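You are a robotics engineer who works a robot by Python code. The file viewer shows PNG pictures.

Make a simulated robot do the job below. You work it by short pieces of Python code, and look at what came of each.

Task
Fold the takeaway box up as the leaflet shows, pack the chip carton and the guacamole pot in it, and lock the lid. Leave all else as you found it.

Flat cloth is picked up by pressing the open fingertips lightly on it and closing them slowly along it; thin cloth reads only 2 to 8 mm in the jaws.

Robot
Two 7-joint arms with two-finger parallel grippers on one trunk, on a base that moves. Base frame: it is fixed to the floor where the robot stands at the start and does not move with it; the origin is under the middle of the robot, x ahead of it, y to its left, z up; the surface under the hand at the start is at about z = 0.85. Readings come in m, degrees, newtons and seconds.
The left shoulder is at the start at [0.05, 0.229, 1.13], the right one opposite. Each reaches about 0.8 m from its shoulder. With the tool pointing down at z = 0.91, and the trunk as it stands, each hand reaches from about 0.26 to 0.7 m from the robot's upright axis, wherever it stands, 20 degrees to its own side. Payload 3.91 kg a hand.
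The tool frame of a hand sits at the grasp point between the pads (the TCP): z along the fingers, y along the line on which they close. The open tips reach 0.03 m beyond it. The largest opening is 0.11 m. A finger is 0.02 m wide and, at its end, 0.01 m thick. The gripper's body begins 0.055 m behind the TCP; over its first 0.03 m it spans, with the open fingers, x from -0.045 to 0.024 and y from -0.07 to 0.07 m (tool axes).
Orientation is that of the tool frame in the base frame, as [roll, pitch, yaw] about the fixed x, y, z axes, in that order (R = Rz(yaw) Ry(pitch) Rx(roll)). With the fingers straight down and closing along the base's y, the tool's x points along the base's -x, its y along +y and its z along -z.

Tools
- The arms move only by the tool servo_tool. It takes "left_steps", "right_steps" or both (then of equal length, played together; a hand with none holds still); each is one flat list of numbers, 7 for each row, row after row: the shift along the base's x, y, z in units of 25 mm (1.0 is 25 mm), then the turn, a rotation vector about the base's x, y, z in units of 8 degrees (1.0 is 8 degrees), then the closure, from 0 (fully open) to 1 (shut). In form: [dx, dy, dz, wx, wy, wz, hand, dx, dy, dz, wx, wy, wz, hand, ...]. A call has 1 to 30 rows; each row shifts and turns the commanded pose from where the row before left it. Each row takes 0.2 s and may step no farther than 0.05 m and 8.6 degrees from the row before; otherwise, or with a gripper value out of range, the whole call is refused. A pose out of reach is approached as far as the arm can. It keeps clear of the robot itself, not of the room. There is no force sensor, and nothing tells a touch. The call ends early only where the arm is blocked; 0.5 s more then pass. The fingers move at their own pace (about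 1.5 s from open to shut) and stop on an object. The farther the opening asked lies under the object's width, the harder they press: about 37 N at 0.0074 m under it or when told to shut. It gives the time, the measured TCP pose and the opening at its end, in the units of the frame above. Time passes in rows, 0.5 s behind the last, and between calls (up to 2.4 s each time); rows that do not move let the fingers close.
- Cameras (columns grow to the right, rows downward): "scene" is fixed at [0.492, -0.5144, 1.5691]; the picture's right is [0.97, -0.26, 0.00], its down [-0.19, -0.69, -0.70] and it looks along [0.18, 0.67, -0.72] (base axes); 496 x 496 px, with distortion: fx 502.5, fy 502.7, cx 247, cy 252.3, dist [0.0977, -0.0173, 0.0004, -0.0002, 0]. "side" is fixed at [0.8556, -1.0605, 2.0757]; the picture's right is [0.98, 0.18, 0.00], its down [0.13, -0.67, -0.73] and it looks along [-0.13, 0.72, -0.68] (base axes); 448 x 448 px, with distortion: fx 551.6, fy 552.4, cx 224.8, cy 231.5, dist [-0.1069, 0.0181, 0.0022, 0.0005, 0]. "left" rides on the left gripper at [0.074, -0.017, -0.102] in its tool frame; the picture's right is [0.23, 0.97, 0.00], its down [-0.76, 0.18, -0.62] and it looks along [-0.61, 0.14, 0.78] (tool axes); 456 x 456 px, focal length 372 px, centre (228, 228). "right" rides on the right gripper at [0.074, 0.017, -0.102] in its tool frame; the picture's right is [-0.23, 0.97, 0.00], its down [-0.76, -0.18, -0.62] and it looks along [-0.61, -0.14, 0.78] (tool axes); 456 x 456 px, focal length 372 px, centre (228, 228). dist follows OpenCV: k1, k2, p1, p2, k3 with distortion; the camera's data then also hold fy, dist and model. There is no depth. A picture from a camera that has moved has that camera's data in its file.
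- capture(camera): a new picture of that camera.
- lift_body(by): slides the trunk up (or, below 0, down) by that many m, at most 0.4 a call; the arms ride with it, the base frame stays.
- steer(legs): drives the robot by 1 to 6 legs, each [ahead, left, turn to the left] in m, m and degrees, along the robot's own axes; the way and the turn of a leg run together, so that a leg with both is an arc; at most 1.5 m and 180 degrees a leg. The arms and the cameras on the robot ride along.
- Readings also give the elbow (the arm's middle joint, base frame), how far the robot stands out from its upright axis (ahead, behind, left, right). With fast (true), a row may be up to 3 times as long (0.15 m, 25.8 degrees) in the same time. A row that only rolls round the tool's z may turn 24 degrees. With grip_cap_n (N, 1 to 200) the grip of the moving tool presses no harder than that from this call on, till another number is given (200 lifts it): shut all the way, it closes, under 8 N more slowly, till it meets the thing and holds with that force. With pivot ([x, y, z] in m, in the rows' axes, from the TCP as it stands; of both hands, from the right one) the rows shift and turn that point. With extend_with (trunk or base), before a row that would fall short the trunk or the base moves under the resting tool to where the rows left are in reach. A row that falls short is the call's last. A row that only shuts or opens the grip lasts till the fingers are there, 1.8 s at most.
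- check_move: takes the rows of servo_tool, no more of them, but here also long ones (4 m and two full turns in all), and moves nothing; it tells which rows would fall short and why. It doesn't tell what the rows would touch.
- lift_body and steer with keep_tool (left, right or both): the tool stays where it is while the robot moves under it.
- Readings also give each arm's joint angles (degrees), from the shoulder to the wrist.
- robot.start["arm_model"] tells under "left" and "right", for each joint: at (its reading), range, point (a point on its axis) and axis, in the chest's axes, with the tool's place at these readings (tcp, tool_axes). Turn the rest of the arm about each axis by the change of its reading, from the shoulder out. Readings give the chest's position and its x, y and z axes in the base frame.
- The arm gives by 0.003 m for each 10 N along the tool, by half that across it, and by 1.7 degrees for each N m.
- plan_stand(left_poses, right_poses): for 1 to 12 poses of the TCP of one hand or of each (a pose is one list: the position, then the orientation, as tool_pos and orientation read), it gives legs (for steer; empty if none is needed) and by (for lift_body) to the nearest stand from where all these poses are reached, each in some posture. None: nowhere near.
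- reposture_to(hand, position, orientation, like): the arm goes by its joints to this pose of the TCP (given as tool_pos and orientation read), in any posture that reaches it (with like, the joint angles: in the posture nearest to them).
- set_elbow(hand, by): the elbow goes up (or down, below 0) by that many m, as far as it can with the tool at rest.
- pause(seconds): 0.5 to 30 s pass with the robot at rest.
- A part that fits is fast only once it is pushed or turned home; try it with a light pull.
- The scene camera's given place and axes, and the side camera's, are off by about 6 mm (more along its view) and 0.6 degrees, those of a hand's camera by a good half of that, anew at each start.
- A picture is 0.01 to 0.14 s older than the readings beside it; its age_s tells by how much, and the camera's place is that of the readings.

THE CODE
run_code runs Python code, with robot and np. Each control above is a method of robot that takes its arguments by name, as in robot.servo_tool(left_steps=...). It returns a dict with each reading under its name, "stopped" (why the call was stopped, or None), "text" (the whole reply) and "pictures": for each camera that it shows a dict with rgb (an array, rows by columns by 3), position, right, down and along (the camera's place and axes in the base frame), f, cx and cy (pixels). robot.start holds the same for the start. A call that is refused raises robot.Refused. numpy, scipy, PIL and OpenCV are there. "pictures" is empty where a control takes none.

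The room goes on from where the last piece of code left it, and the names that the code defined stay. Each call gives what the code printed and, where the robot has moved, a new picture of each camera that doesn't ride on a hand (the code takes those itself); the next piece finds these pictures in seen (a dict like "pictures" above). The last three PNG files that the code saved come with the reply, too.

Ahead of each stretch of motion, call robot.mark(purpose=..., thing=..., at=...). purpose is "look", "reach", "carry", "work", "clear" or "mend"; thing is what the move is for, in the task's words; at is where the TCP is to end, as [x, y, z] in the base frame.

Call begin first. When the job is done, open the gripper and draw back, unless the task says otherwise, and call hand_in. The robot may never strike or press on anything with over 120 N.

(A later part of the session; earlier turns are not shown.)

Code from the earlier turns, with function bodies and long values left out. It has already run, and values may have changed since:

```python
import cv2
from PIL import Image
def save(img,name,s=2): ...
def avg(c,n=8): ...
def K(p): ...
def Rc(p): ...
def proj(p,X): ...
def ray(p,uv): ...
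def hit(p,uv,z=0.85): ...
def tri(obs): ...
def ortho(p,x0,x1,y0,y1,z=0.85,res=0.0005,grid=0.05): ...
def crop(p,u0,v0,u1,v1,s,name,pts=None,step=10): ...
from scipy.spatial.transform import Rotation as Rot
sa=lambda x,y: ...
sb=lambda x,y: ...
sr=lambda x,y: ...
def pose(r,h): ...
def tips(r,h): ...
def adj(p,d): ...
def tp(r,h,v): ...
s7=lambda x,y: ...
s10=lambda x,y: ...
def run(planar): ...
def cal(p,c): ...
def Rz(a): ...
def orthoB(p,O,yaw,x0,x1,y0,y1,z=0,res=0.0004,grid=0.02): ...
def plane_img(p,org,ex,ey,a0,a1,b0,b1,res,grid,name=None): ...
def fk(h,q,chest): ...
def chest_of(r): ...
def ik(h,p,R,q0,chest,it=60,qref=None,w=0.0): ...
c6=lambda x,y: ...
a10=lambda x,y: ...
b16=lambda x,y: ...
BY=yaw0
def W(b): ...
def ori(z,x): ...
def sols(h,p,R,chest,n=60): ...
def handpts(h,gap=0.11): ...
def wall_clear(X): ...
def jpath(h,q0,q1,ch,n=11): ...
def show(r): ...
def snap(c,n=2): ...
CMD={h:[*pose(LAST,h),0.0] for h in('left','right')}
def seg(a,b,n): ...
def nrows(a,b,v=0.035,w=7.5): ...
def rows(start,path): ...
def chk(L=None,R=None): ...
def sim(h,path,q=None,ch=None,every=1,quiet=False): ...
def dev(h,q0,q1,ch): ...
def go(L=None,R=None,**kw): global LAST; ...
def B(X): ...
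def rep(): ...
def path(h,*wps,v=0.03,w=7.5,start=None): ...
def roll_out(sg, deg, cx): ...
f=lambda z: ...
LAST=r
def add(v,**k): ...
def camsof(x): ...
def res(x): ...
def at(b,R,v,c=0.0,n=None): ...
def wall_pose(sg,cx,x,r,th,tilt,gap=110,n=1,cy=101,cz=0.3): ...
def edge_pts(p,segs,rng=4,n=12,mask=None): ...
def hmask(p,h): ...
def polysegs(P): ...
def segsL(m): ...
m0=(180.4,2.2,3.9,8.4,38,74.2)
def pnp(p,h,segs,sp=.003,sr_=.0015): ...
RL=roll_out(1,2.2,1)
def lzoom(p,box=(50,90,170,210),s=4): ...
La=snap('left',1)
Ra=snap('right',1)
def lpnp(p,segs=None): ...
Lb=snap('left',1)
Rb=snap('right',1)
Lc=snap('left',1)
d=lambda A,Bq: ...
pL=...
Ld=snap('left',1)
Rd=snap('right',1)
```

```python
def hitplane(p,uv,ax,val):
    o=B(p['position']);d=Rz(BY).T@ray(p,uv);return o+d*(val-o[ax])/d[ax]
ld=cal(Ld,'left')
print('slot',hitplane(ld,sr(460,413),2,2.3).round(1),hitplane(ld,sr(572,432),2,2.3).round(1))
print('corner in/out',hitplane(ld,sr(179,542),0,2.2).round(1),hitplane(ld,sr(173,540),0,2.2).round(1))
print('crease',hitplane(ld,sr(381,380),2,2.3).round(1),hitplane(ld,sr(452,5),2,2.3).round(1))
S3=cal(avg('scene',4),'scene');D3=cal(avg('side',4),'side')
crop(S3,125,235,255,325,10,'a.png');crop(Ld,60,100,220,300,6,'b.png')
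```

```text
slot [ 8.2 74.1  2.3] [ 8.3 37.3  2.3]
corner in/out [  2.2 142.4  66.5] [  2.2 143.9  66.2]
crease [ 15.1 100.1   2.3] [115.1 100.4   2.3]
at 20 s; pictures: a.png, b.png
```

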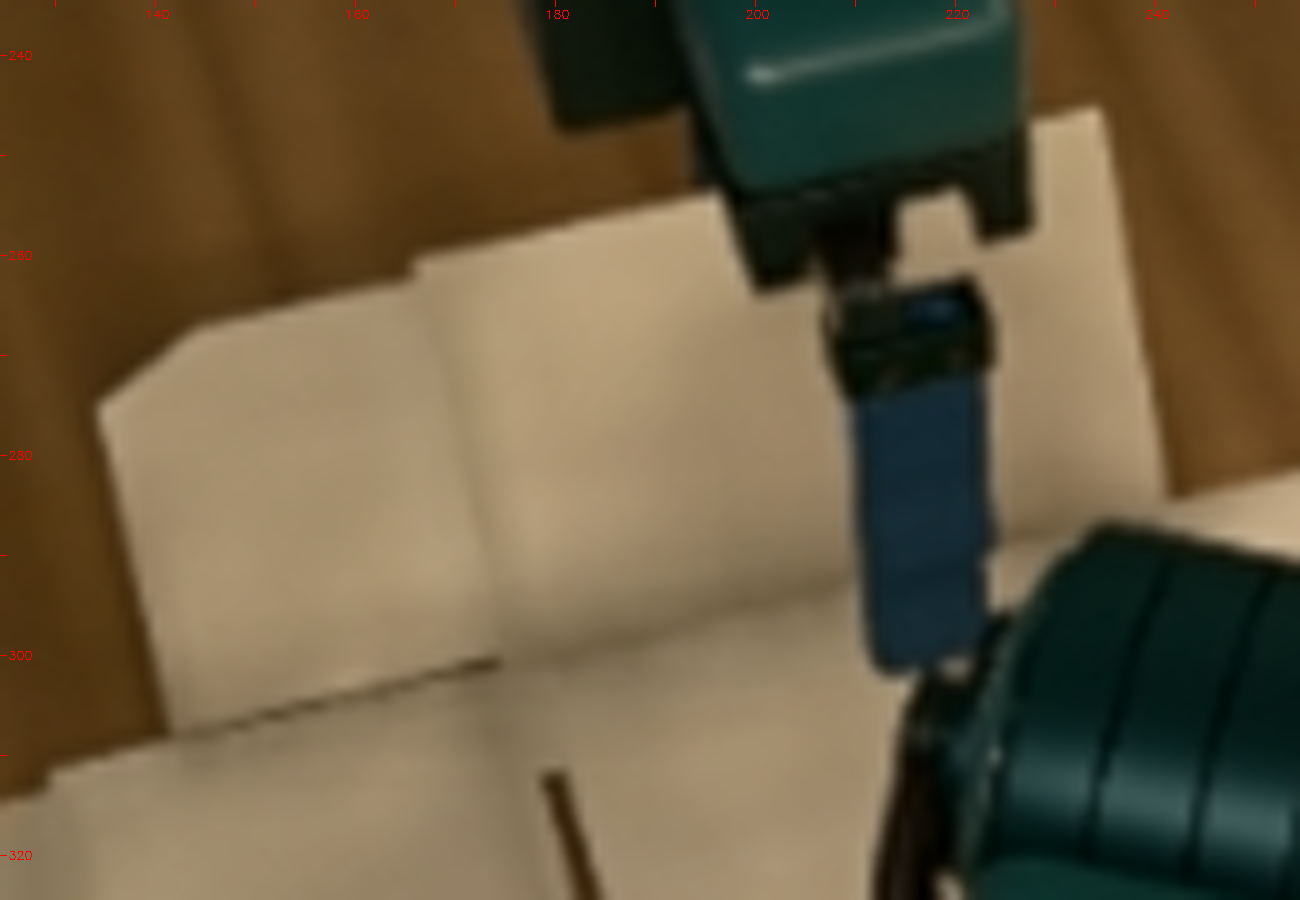

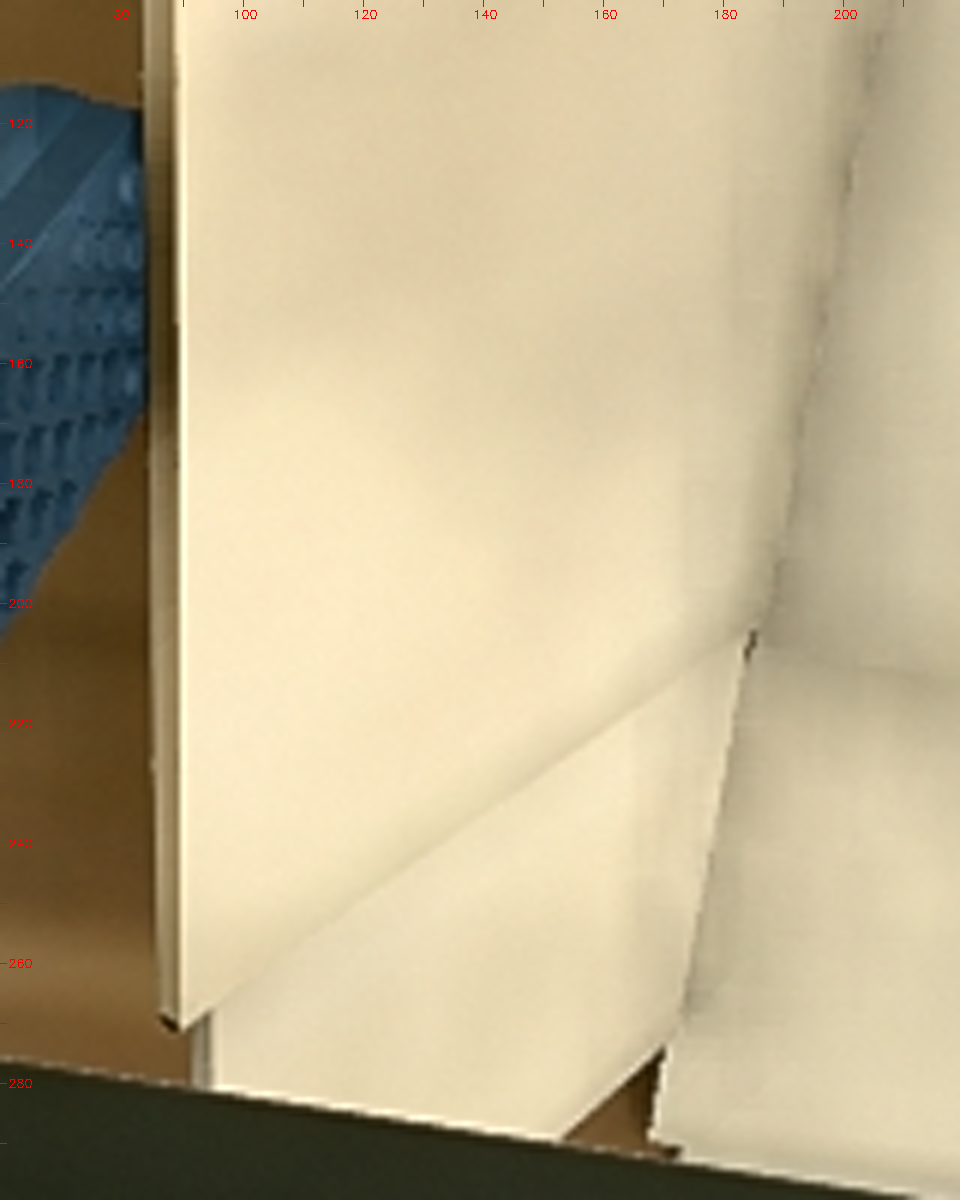

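```python
wp=lambda th,r_,t:wall_pose(1,1,66,r_,th,t,cy=101,cz=0.5)
pL=path('left',*[wp(*a) for a in ((61,75,8),(67,73,14),(76,68,15),(86,64,15),(96,62,15),(104,62,15),(110,62,15))])
chk(L=pL)
robot.mark(purpose='work',thing='left side wall of the box',at=list(pL[-1][0]))
go(L=pL)
Le=snap('left',1);Se=cal(avg('scene',2),'scene')
pL=path('left',*[wp(*a) for a in ((96,62,15),(80,62,15))])
robot.mark(purpose='work',thing='left side wall of the box',at=list(pL[-1][0]))
go(L=pL)
Lf=snap('left',1);Rf=snap('right',1);Sf=cal(avg('scene',2),'scene');save(np.hstack([Le['rgb'],Lf['rgb']]),'l.png')
```

```text
every row is in reach
L box [ 66.3  36.  102.6] err [0.3 1.6 0.6] [ 0.2 -0.2 -0. ] gap 0.11 q [  57.   28.  -64.   97.   69.  -88. -116.] el [0.41 0.33 1.08]
R box [  68.5 -131.4   31.2] err [2.5 0.6 4.2] [0.5 0.1 0.2] gap 0.1098 q [  64.   28.  -82.   88. -113.   84. -124.] el [ 0.42 -0.38  1.11]
t 21.6 chest [0.12, -0.0256, 1.2325]
L box [ 67.1  68.7 104.6] err [ 1.1  2.3 -0.2] [ 0.  -0.1 -0. ] gap 0.11 q [  56.   33.  -62.  100.   70.  -88. -119.] el [0.4  0.36 1.09]
R box [  68.6 -131.4   31.2] err [2.6 0.6 4.2] [ 0.6 -0.2  0.1] gap 0.1098 q [  64.   28.  -82.   88. -113.   84. -124.] el [ 0.42 -0.38  1.11]
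t 22.5 chest [0.12, -0.0255, 1.2325]
at 22 s; pictures: scene, side, l.png
```

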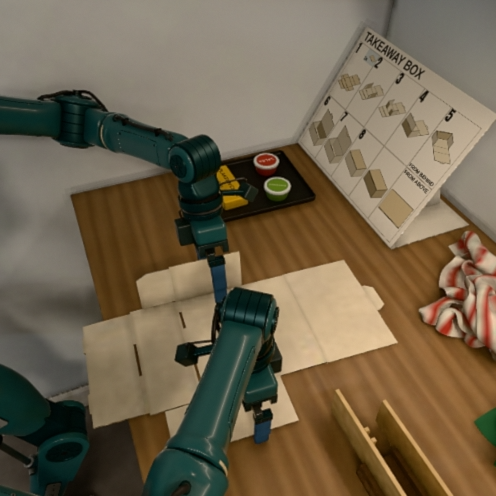

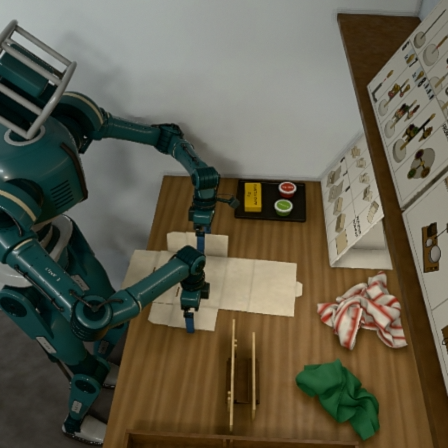

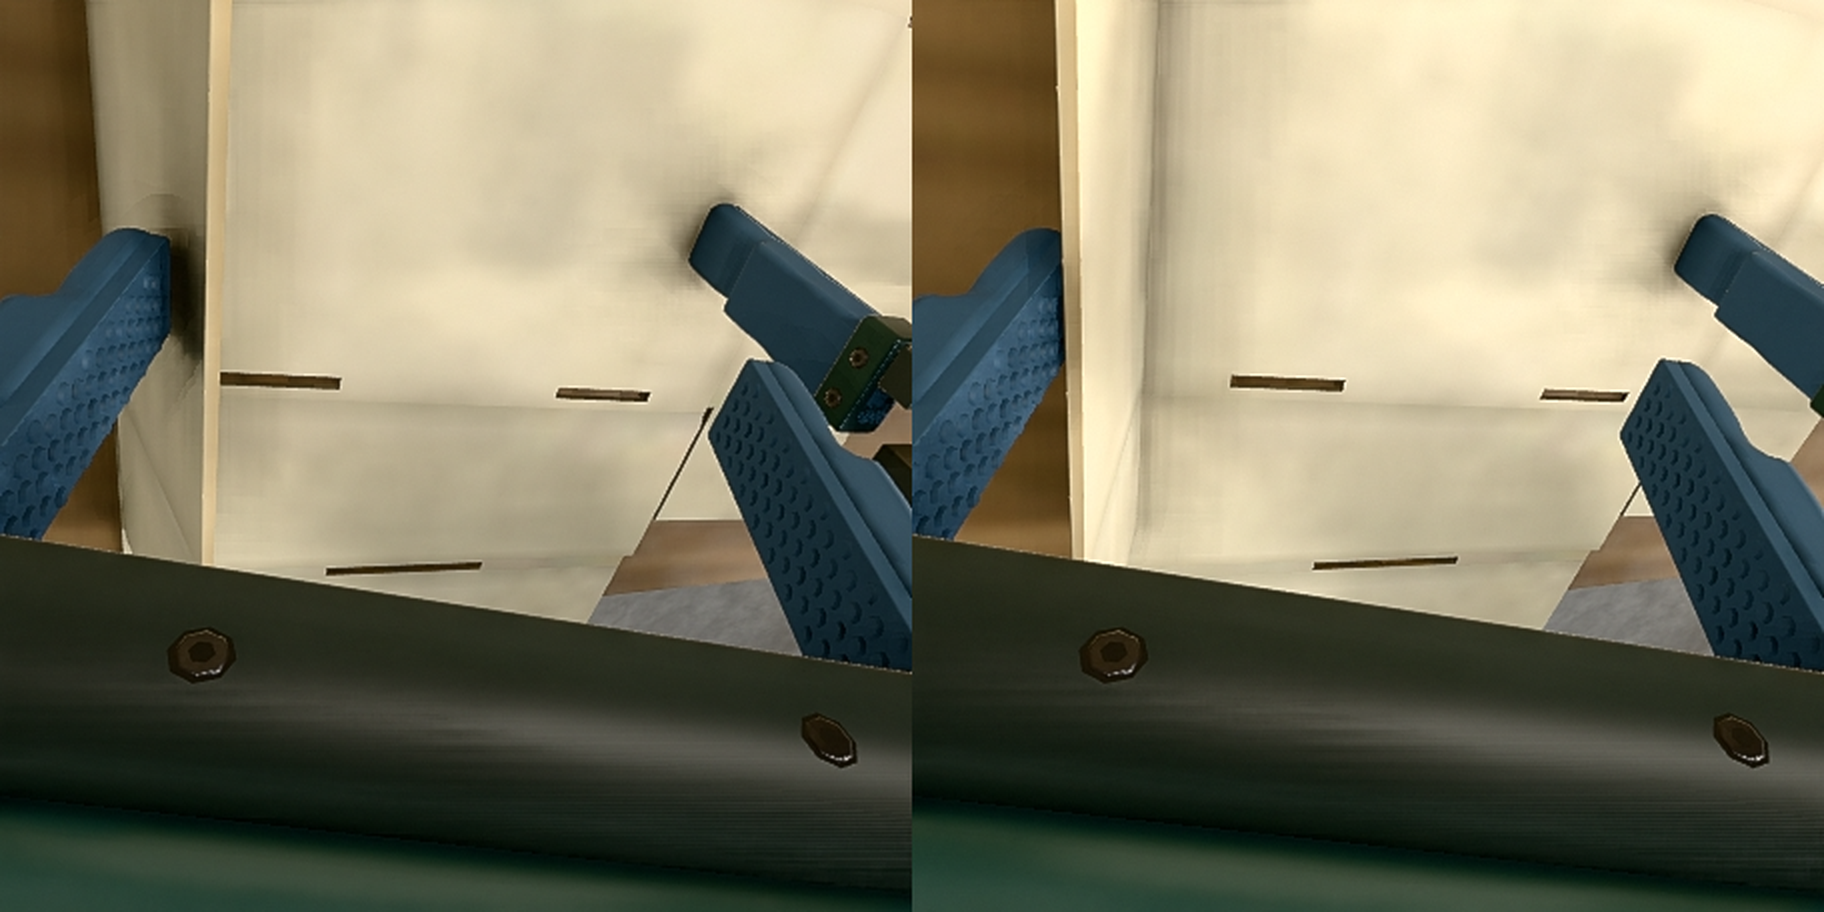

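```python
def wall_ang(p,uv,sg=1,r=79.3,cy=101,cz=1.3):
    o=B(p['position']);d=Rz(BY).T@ray(p,uv);o2=np.array([sg*o[1]-cy,o[2]-cz]);d2=np.array([sg*d[1],d[2]])
    a=d2@d2;b=2*o2@d2;c=o2@o2-r*r;t=(-b-np.sqrt(b*b-4*a*c))/2/a;q=o2+t*d2
    return round(np.degrees(np.arctan2(q[1],q[0])),1),round(o[0]+t*d[0],1)
le=cal(Le,'left');lf=cal(Lf,'left')
print([wall_ang(le,sr(*u)) for u in((221,20),(208,540))],[wall_ang(lf,sr(*u)) for u in((1066-912,20),(1077-912,540))])
print(hitplane(lf,sr(1231-912,381),2,2.3).round(1),hitplane(lf,sr(1344-912,385),2,2.3).round(1),hitplane(lf,sr(1542-912,394),2,2.3).round(1),hitplane(lf,sr(1626-912,397),2,2.3).round(1))
crop(Lf,40,90,160,210,8,'b.png');crop(Sf,125,235,255,325,10,'a.png')
```

```text
[(np.float64(108.6), np.float64(116.3)), (np.float64(108.6), np.float64(17.6))] [(np.float64(78.7), np.float64(114.6)), (np.float64(78.7), np.float64(17.7))]
[ 7.1 74.5  2.3] [ 7.5 37.7  2.3] [  7.2 -37.3   2.3] [  7.5 -73.9   2.3]
at 22 s; pictures: b.png, a.png
```

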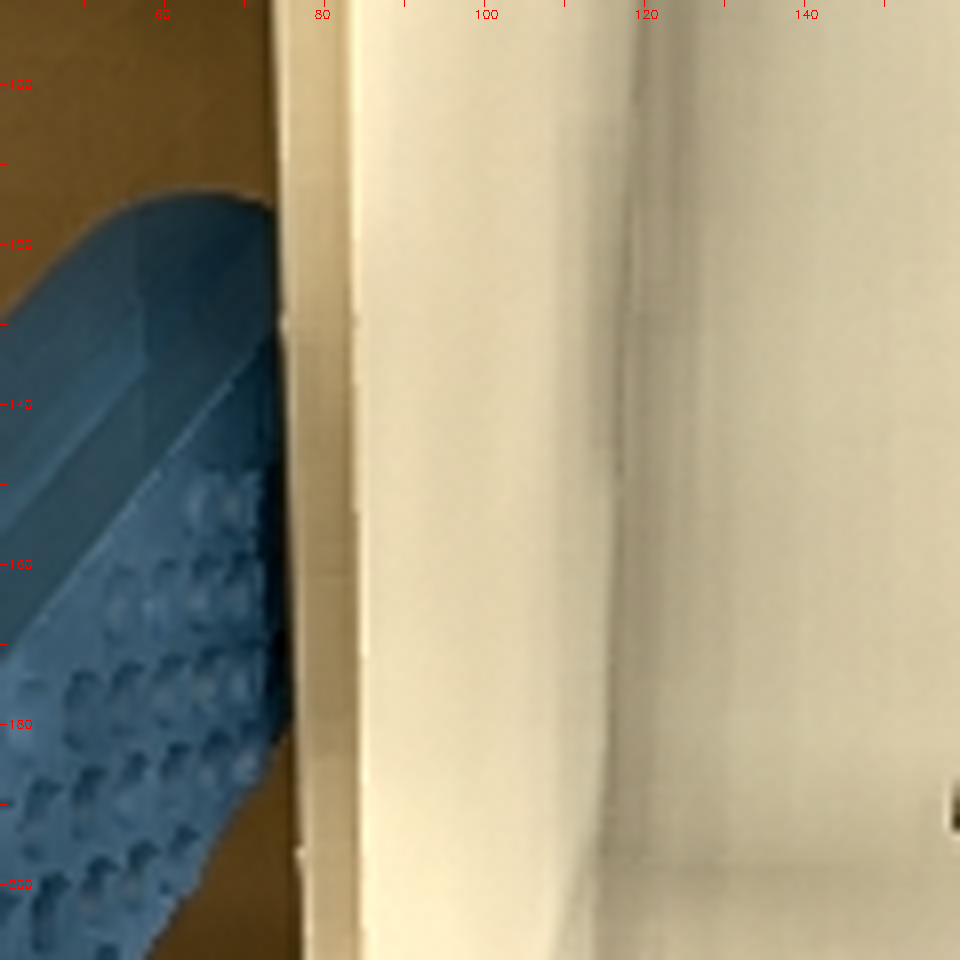

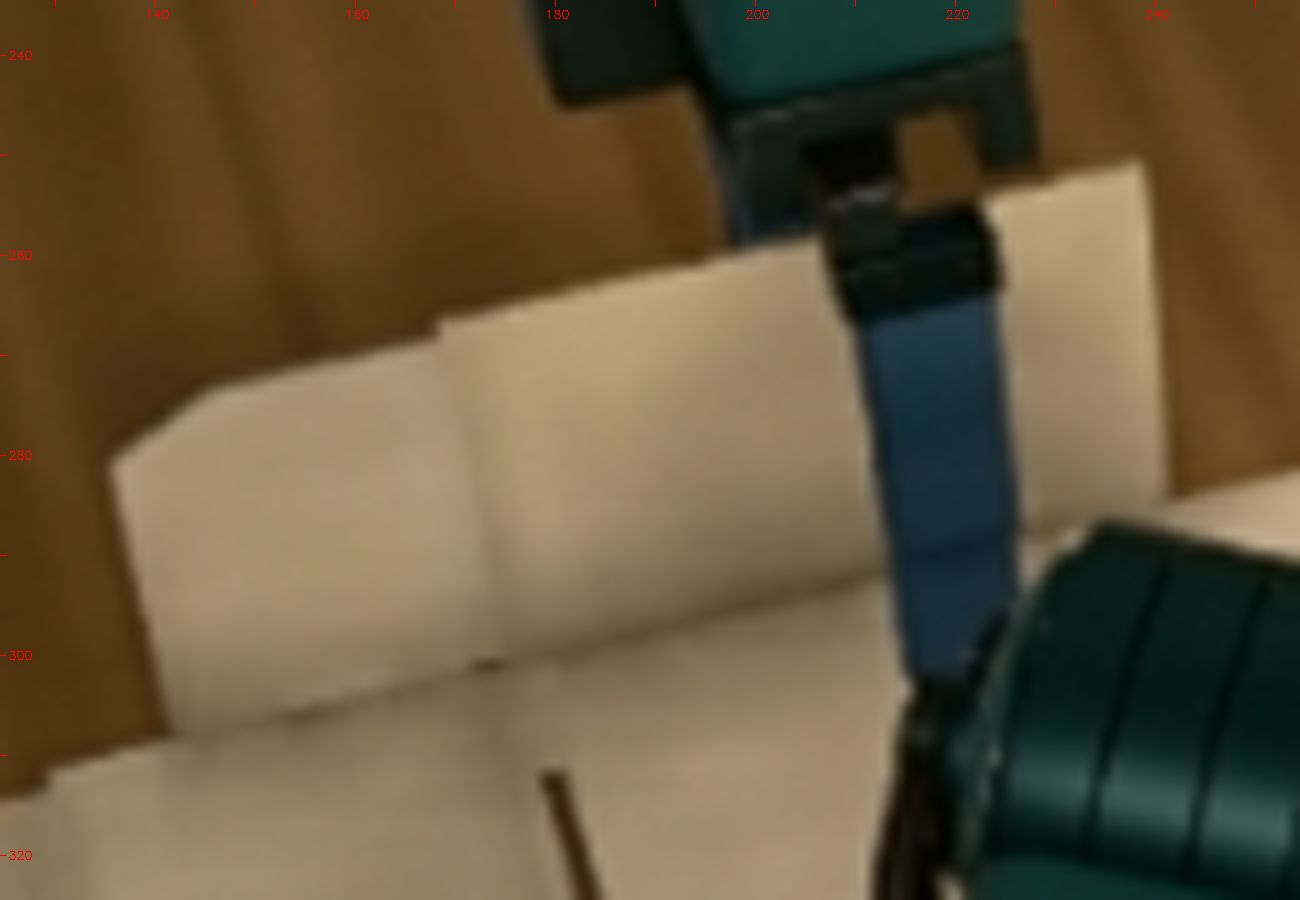

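```python
pL=path('left',at((66,142,57),roll_out(1,15,1),(0,-55,30),0,2))
robot.mark(purpose='work',thing='left side wall of the box',at=list(pL[-1][0]))
go(L=pL)
Lg=snap('left',1);save(Lg['rgb'],'l.png')
def find_edge(p,v,u0,u1):
    g=p['rgb'][v,u0:u1,2].astype(float);i=np.argmax(np.diff(g));return u0+i+.5
lg=cal(Lg,'left')
print([wall_ang(lg,(find_edge(Lg,v,20,260)+4,v)) for v in(20,60,100)])
```

```text
L box [ 65.7  96.8 100.5] err [-0.3  0.2  0.3] [-0.2 -0.3  0. ] gap 0.11 q [  55.   38.  -61.  102.   72.  -87. -122.] el [0.38 0.38 1.09]
R box [  68.5 -131.3   31.2] err [2.5 0.7 4.2] [ 0.6 -0.2  0.1] gap 0.1096 q [  64.   28.  -82.   88. -113.   84. -124.] el [ 0.42 -0.38  1.11]
t 23.3 chest [0.12, -0.0254, 1.2325]
[(np.float64(57.8), np.float64(111.3)), (np.float64(57.9), np.float64(100.6)), (np.float64(57.9), np.float64(88.4))]
at 23 s; pictures: scene, side, l.png
```

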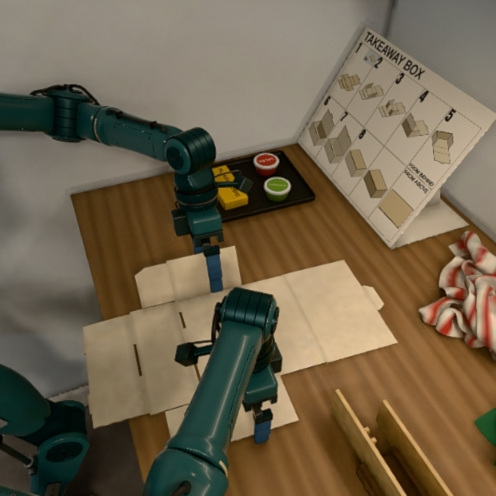

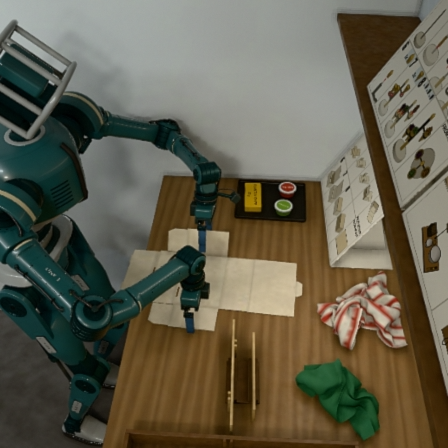

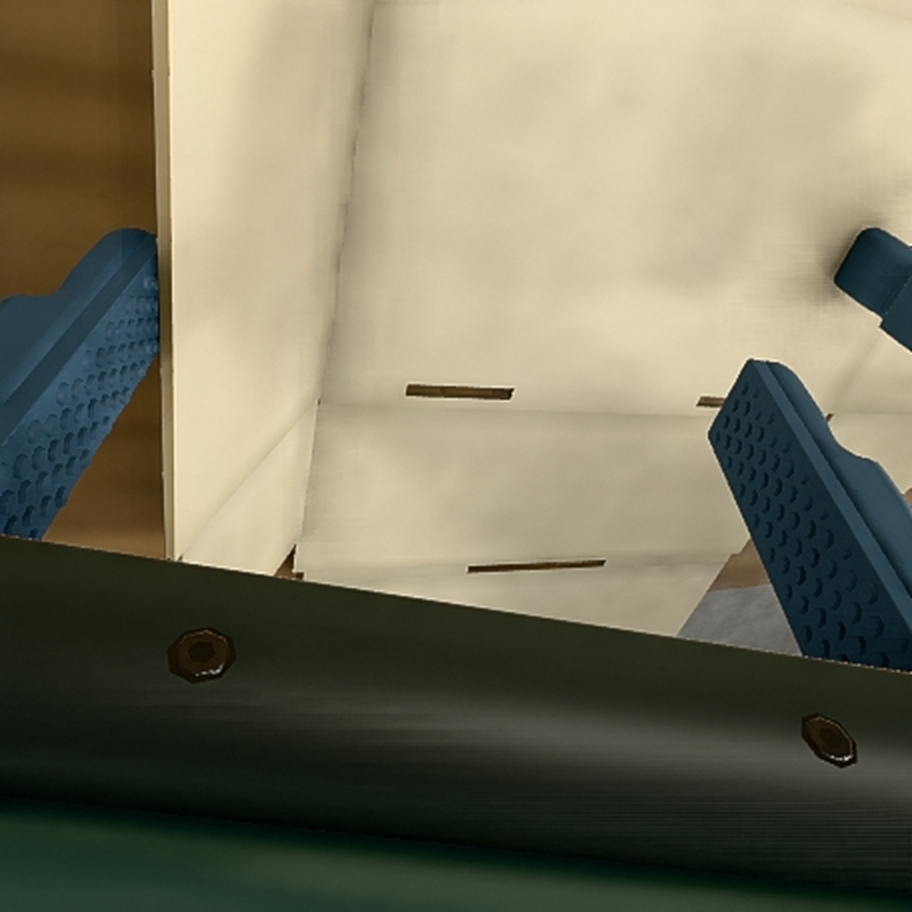

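```python
pL=path('left',at((66,156,44),roll_out(1,15,1),(0,-55,30),0,1),at((66,168,27),roll_out(1,15,1),(0,-55,30),0,1))
robot.mark(purpose='work',thing='left side wall of the box',at=list(pL[-1][0]))
go(L=pL)
Lg=snap('left',1);save(Lg['rgb'],'l.png')
lg=cal(Lg,'left')
print([wall_ang(lg,(find_edge(Lg,v,20,260)+3,v)) for v in(20,60,100)])
```

```text
L box [ 67.6 123.9  70.2] err [ 1.6  1.2 -0. ] [ 0.  -0.2 -0. ] gap 0.11 q [  51.   41.  -62.  100.   71.  -83. -126.] el [0.37 0.39 1.09]
R box [  68.6 -131.3   31.2] err [2.6 0.7 4.2] [ 0.6 -0.2  0.1] gap 0.1098 q [  64.   28.  -82.   88. -113.   84. -124.] el [ 0.42 -0.38  1.11]
t 24.0 chest [0.1201, -0.0255, 1.2325]
[(np.float64(52.8), np.float64(121.5)), (np.float64(52.8), np.float64(112.7)), (np.float64(52.8), np.float64(102.6))]
at 24 s; pictures: scene, side, l.png
```

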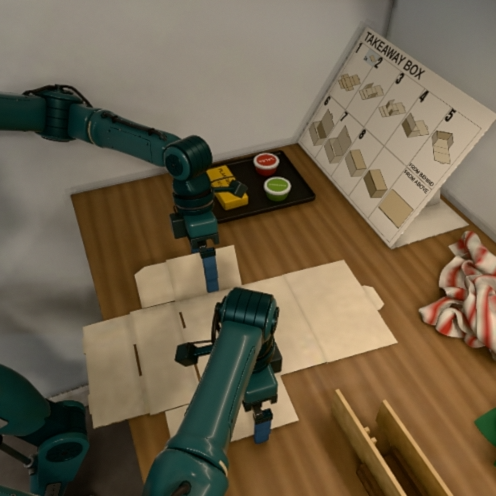

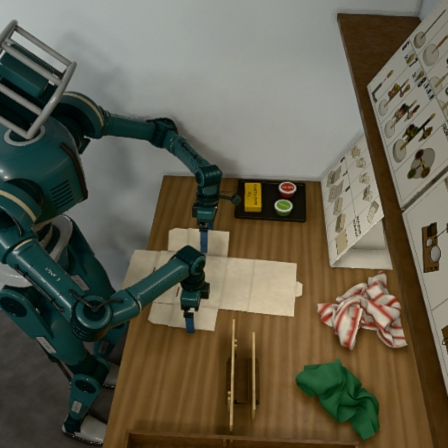

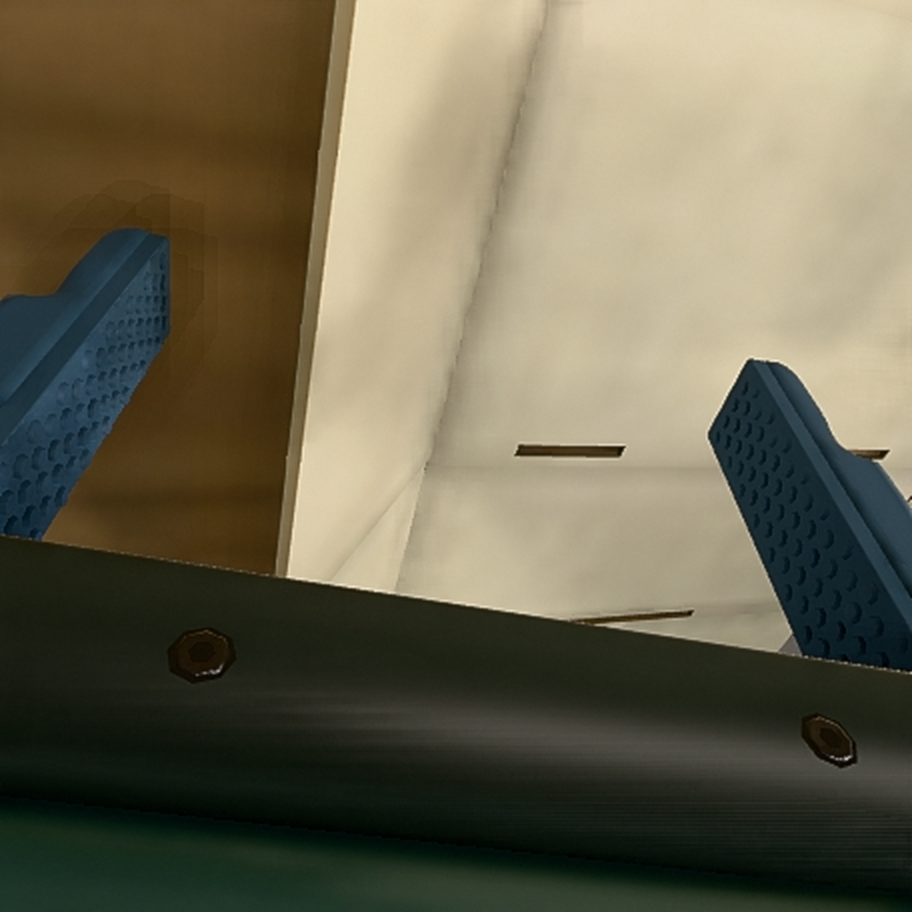

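```python
def err(h):
    p,R=pose(LAST,h);return np.linalg.norm(p-CMD[h][0])*1000,np.degrees(Rot.from_matrix(R@CMD[h][1].T).magnitude())
wp=lambda th,r_,g=110,t=15:wall_pose(1,1,66,r_,th,t,gap=g,cy=101,cz=0.5)
pL=path('left',*[wp(*a) for a in ((42,66,100),(62,63,90),(80,62,80),(97,62,70),(113,62,60),(124,62,55),(132,62,55))])
c=chk(L=pL+path('left',wp(148,62,55),start=pL[-1]))
robot.mark(purpose='work',thing='left side wall of the box',at=list(pL[-1][0]))
go(L=pL);print(err('left'))
Lh=snap('left',1)
if err('left')[0]<4 and err('left')[1]<1:
    pL=path('left',wp(141,62,55),wp(148,62,55));go(L=pL);print(err('left'))
Li=snap('left',1);Ri=snap('right',1)
save(np.hstack([Lh['rgb'],Li['rgb']]),'l.png')
```

```text
every row is in reach
L box [66.5 41.9 83.2] err [0.5 1.2 0.5] [ 0.  -0.3 -0. ] gap 0.0547 q [  56.   29.  -66.   97.   68.  -85. -117.] el [0.41 0.34 1.08]
R box [  68.5 -131.2   31.2] err [2.5 0.8 4.2] [ 0.7 -0.2  0.1] gap 0.1098 q [  64.   28.  -82.   88. -113.   84. -124.] el [ 0.42 -0.38  1.11]
t 25.8 chest [0.1193, -0.0257, 1.2312]
(np.float64(1.3828282029170544), np.float64(0.30413811712513217))
L box [66.4 31.3 72.6] err [0.4 1.7 3.1] [ 0.3 -0.4  0.2] gap 0.0551 q [  56.   27.  -67.   95.   67.  -84. -117.] el [0.41 0.33 1.08]
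R box [  68.5 -131.1   31.2] err [2.5 0.9 4.2] [ 0.6 -0.3  0.1] gap 0.1093 q [  64.   28.  -82.   88. -113.   84. -124.] el [ 0.42 -0.38  1.1 ]
t 26.7 chest [0.1189, -0.0256, 1.2312]
(np.float64(3.5826878047649107), np.float64(0.5223156621576863))
at 27 s; pictures: scene, side, l.png
```

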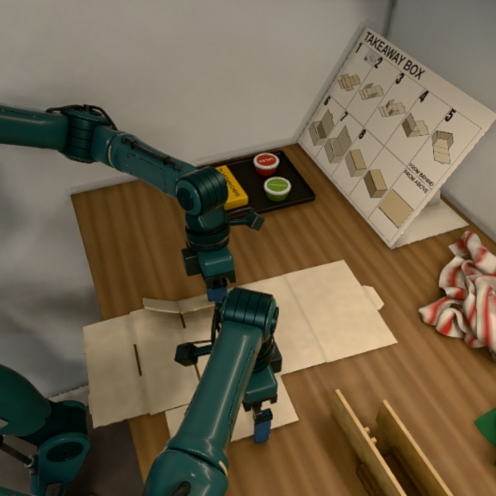

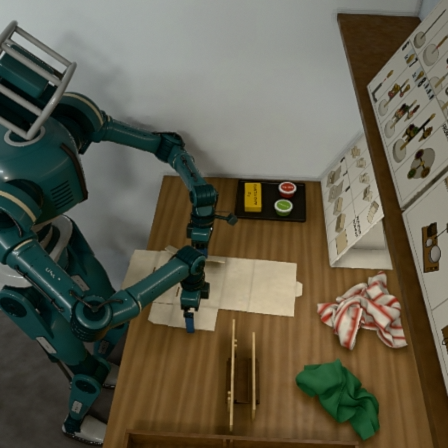

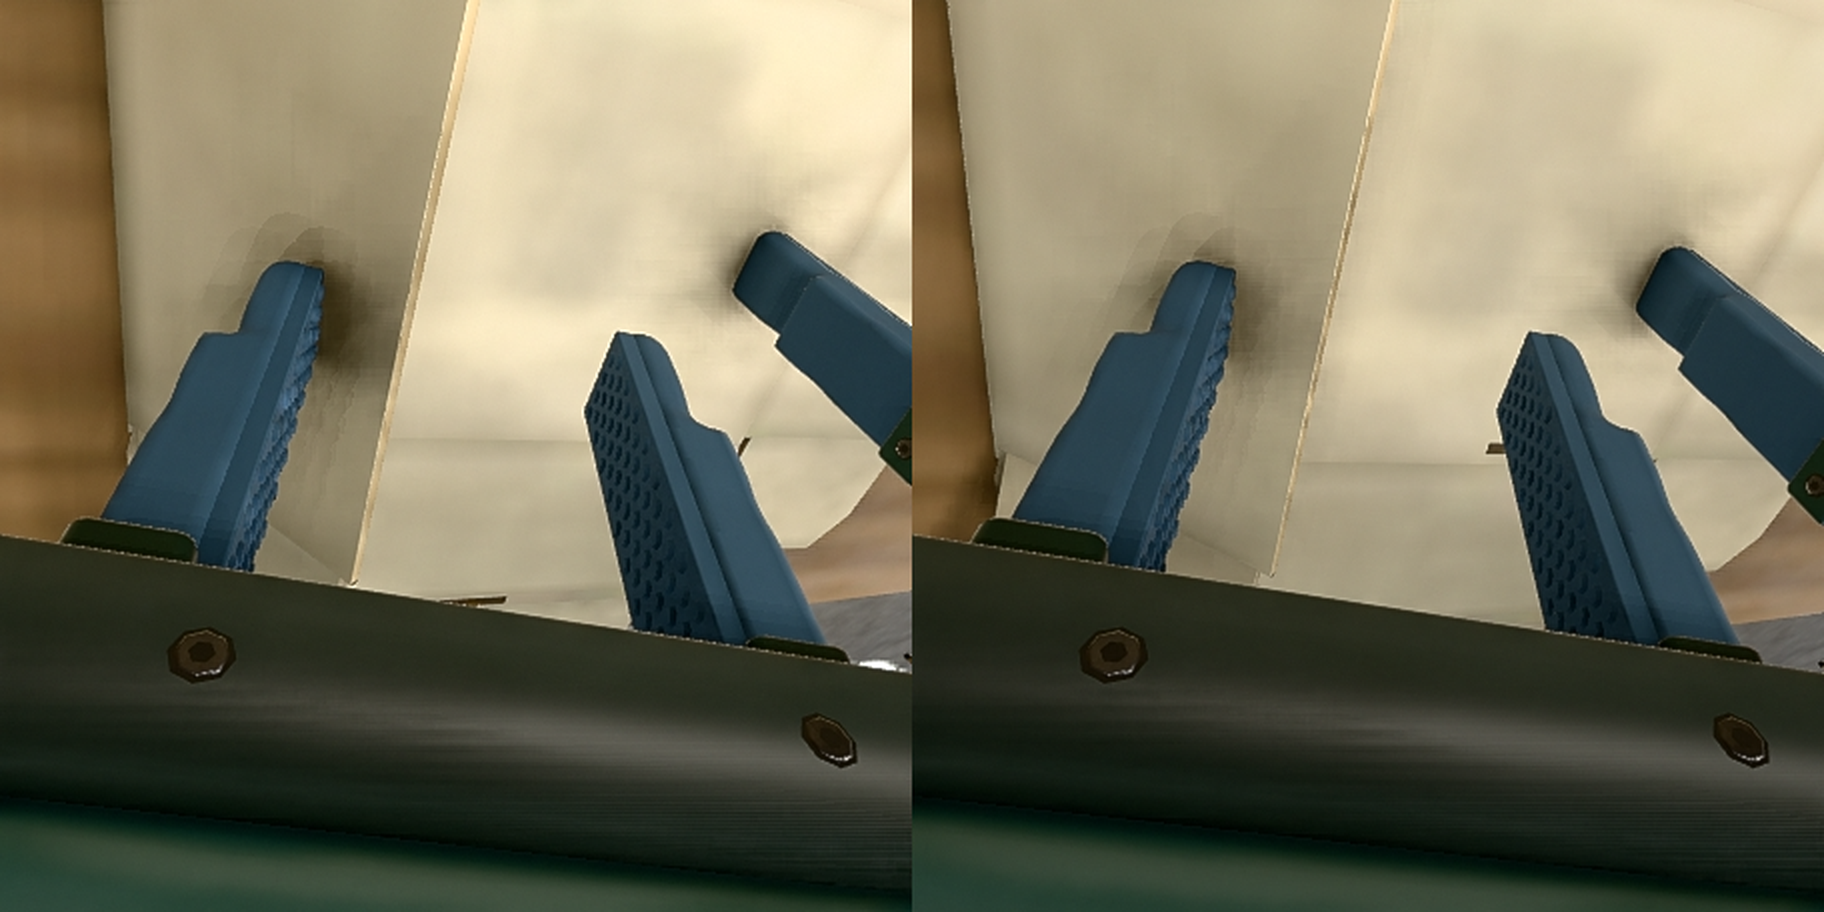

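```python
print('peak',[wall_ang(cal(Lh,'left'),sr(*u)) for u in((469,20),(355,580))],[wall_ang(cal(Li,'left'),sr(*u)) for u in((1390-912,20),(1272-912,574))])
pL=path('left',*[wp(*a) for a in ((130,62,60),(108,62,70),(88,62,80),(68,62,85))])
robot.mark(purpose='work',thing='left side wall of the box',at=list(pL[-1][0]))
go(L=pL)
Lg=snap('left',1);save(Lg['rgb'],'l.png')
lg=cal(Lg,'left')
print([wall_ang(lg,(find_edge(Lg,v,20,300)+4,v)) for v in(20,60,100)])
```

```text
peak [(np.float64(130.5), np.float64(122.8)), (np.float64(131.1), np.float64(6.7))] [(np.float64(143.4), np.float64(122.1)), (np.float64(143.3), np.float64(6.8))]
L box [65.9 91.1 99.5] err [-0.1  0.2  1.5] [-0.3 -0.1  0.1] gap 0.0847 q [  56.   37.  -63.  101.   72.  -86. -121.] el [0.39 0.38 1.09]
R box [  68.5 -131.1   31.2] err [2.5 0.9 4.2] [ 0.7 -0.2  0.1] gap 0.1096 q [  64.   28.  -82.   88. -113.   84. -124.] el [ 0.42 -0.38  1.11]
t 28.3 chest [0.1194, -0.0258, 1.2312]
[(np.float64(72.8), np.float64(114.3)), (np.float64(73.0), np.float64(104.2)), (np.float64(73.0), np.float64(92.8))]
at 28 s; pictures: scene, side, l.png
```

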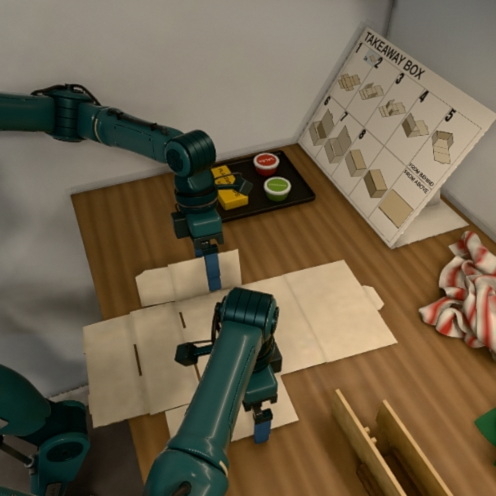

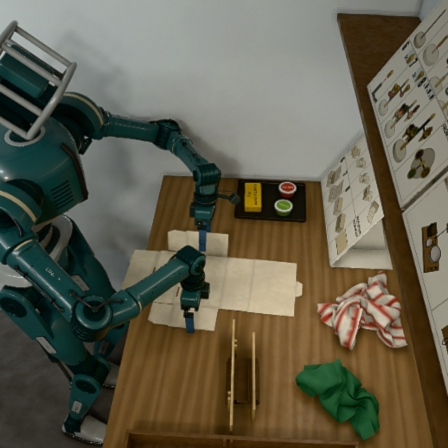

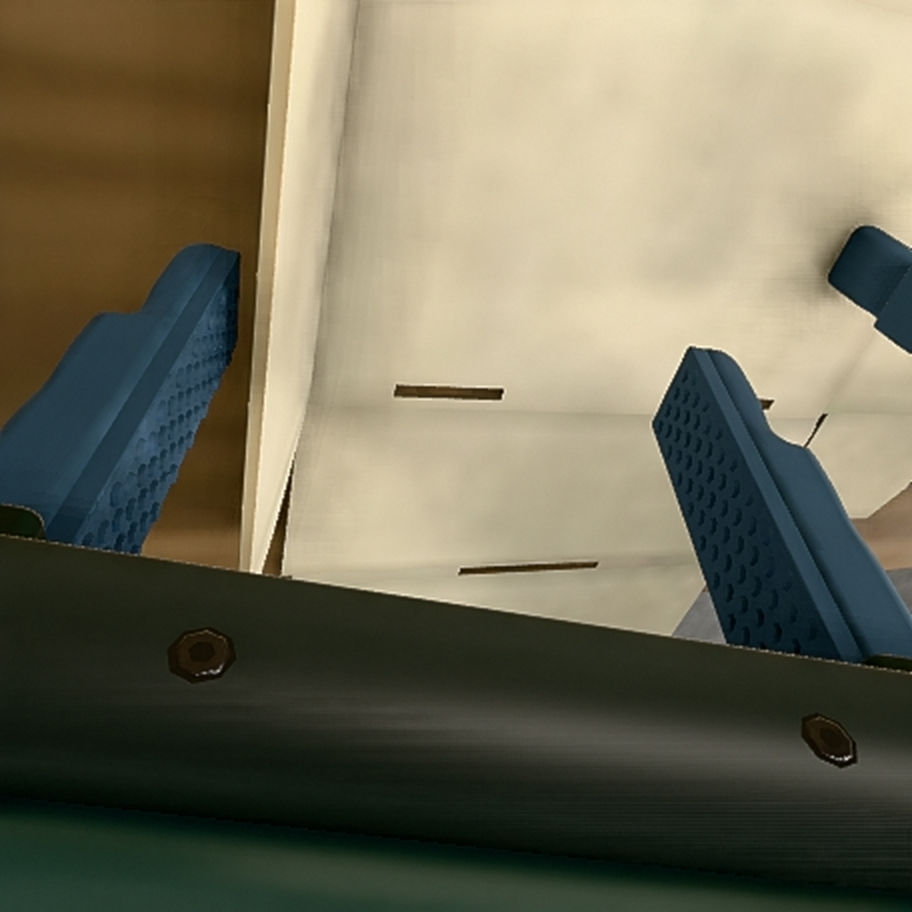

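```python
pL=path('left',[W((66,118,70)),roll_out(1,8,1),0,2],[W((66,130,38)),roll_out(1,0,1),0,2],[W((66,131,26.5)),roll_out(1,0,1),0,2])
chk(L=pL)
robot.mark(purpose='reach',thing='takeaway box base',at=list(pL[-1][0]))
go(L=pL)
Rj=snap('right',2);Lj=snap('left',2)
rj=cal(Rj,'right')
for v in(120,180,240):
    u=find_edge(Rj,v,40+int((v-120)*.5),110+int((v-120)*.5));print(u,v,hitplane(rj,(u,v),2,2.0).round(1))
print('pad',hitplane(rj,sr(172,337),2,0.6).round(1),hitplane(rj,sr(211,411),2,0.6).round(1))
save(np.hstack([Lj['rgb'],Rj['rgb']]),'l.png')
```

```text
every row is in reach
L box [ 66.7 132.2  30.1] err [0.7 1.2 3.6] [-0.7 -0.1  0. ] gap 0.1096 q [  54.   36.  -71.   96.   62.  -89. -122.] el [0.39 0.37 1.08]
R box [  68.4 -131.    31.2] err [2.4 1.  4.2] [ 0.6 -0.3  0.1] gap 0.1095 q [  64.   28.  -82.   88. -113.   84. -124.] el [ 0.42 -0.38  1.11]
t 30.0 chest [0.1188, -0.0241, 1.2304]
70.5 120 [  40.8 -181.6    2. ]
102.5 180 [  67.2 -181.4    2. ]
133.5 240 [ 100.6 -181.6    2. ]
pad [  61.2 -186.3    0.6] [  80.  -186.5    0.6]
at 30 s; pictures: scene, side, l.png
```

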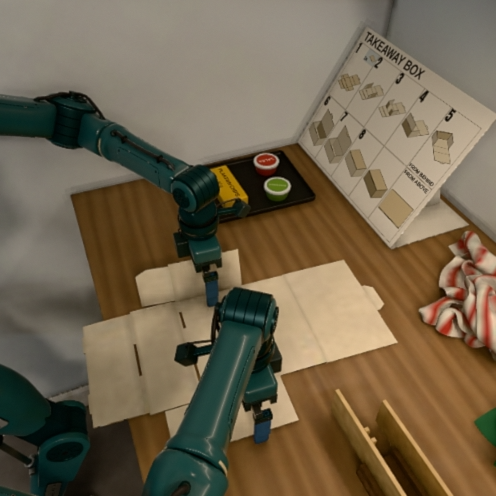

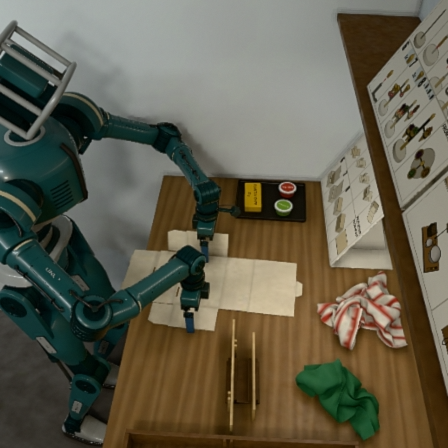

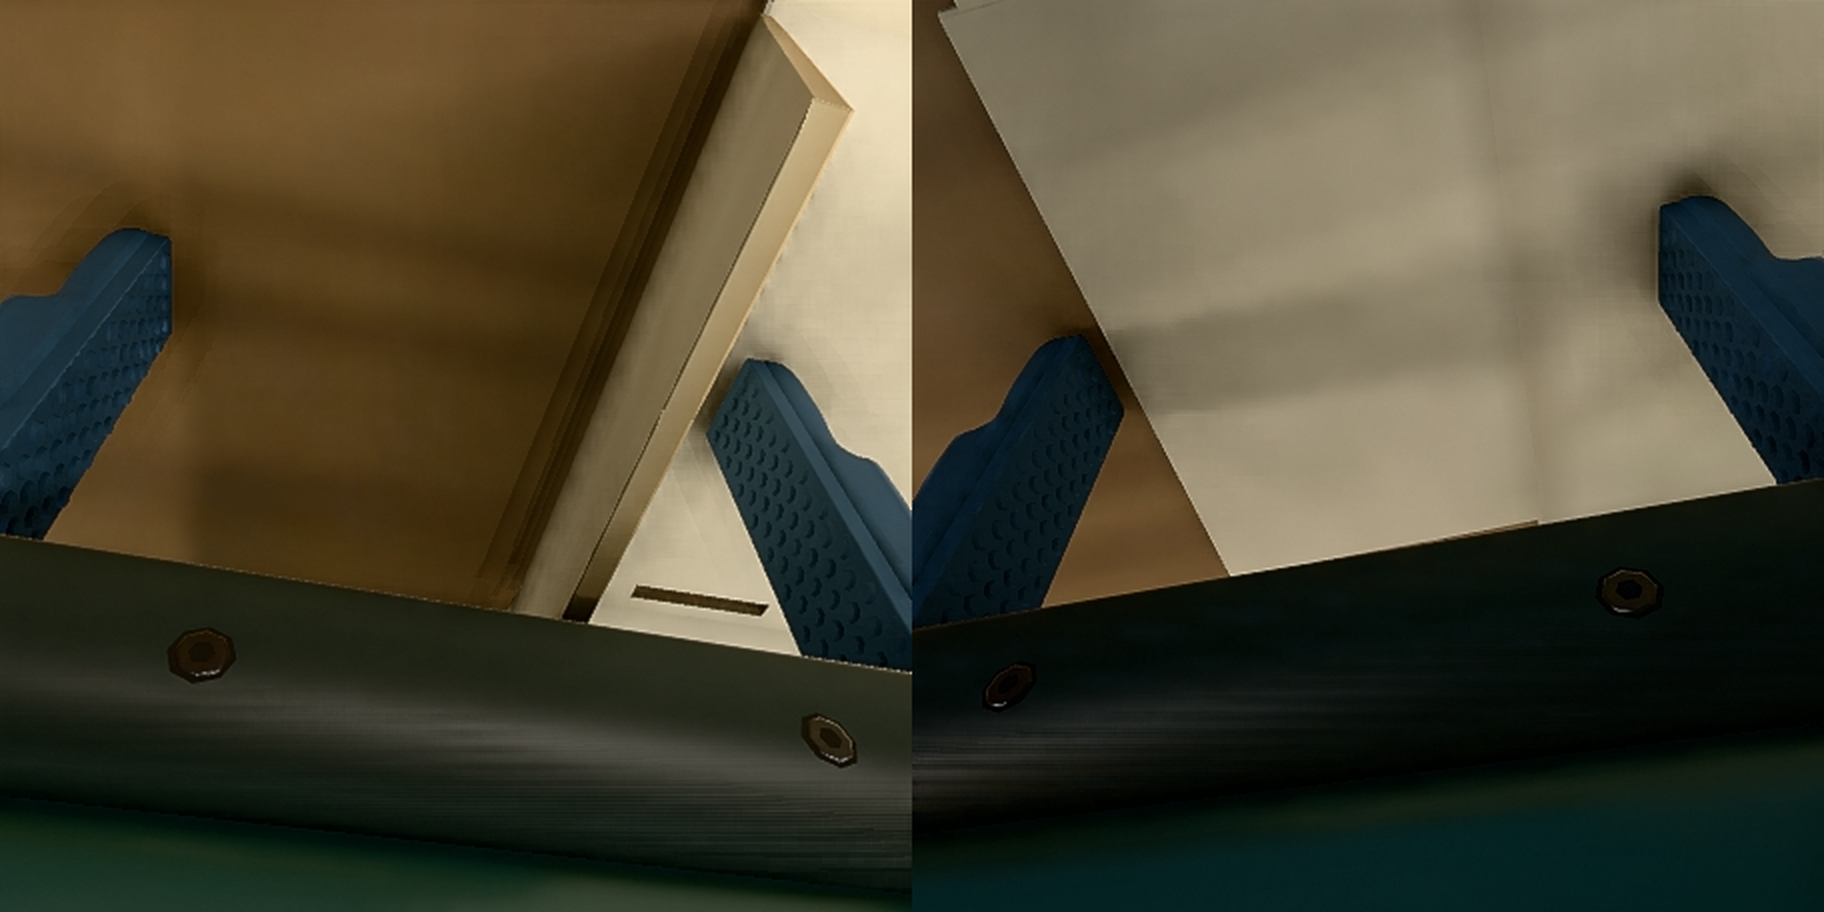

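```python
CMD['right'][0]=CMD['right'][0]+Rz(BY)@np.array([.002,.0006,0])
RR=roll_out(-1,2.2,-1)
pR=path('right',[W((67,-130,34.5)),RR,0,1],[W((67,-128.5,33)),RR,0,1],[W((67,-128.3,28.6)),RR,0,1],[W((67,-124,28.6)),RR,0,2],[W((67,-124,28.6)),RR,0,1],[W((67,-124,33)),RR,0,1],[W((67,-124,39)),RR,0,1])
robot.mark(purpose='work',thing='right side wall of the box',at=list(pR[-1][0]))
go(R=pR)
Rk=snap('right',1);save(np.hstack([Rj['rgb'],Rk['rgb']]),'r.png');crop(Rk,50,130,170,250,7,'z.png')
```

```text
L box [ 66.9 132.2  30. ] err [0.9 1.2 3.5] [-0.8 -0.  -0. ] gap 0.1095 q [  54.   36.  -71.   96.   62.  -89. -122.] el [0.39 0.37 1.08]
R box [  66.9 -127.6   37.4] err [-0.1 -3.6 -1.6] [-0.4  0.1  0.1] gap 0.1102 q [  64.   28.  -81.   89. -112.   84. -123.] el [ 0.42 -0.38  1.11]
t 32.0 chest [0.1193, -0.0245, 1.2301]
at 32 s; pictures: scene, side, r.png, z.png
```

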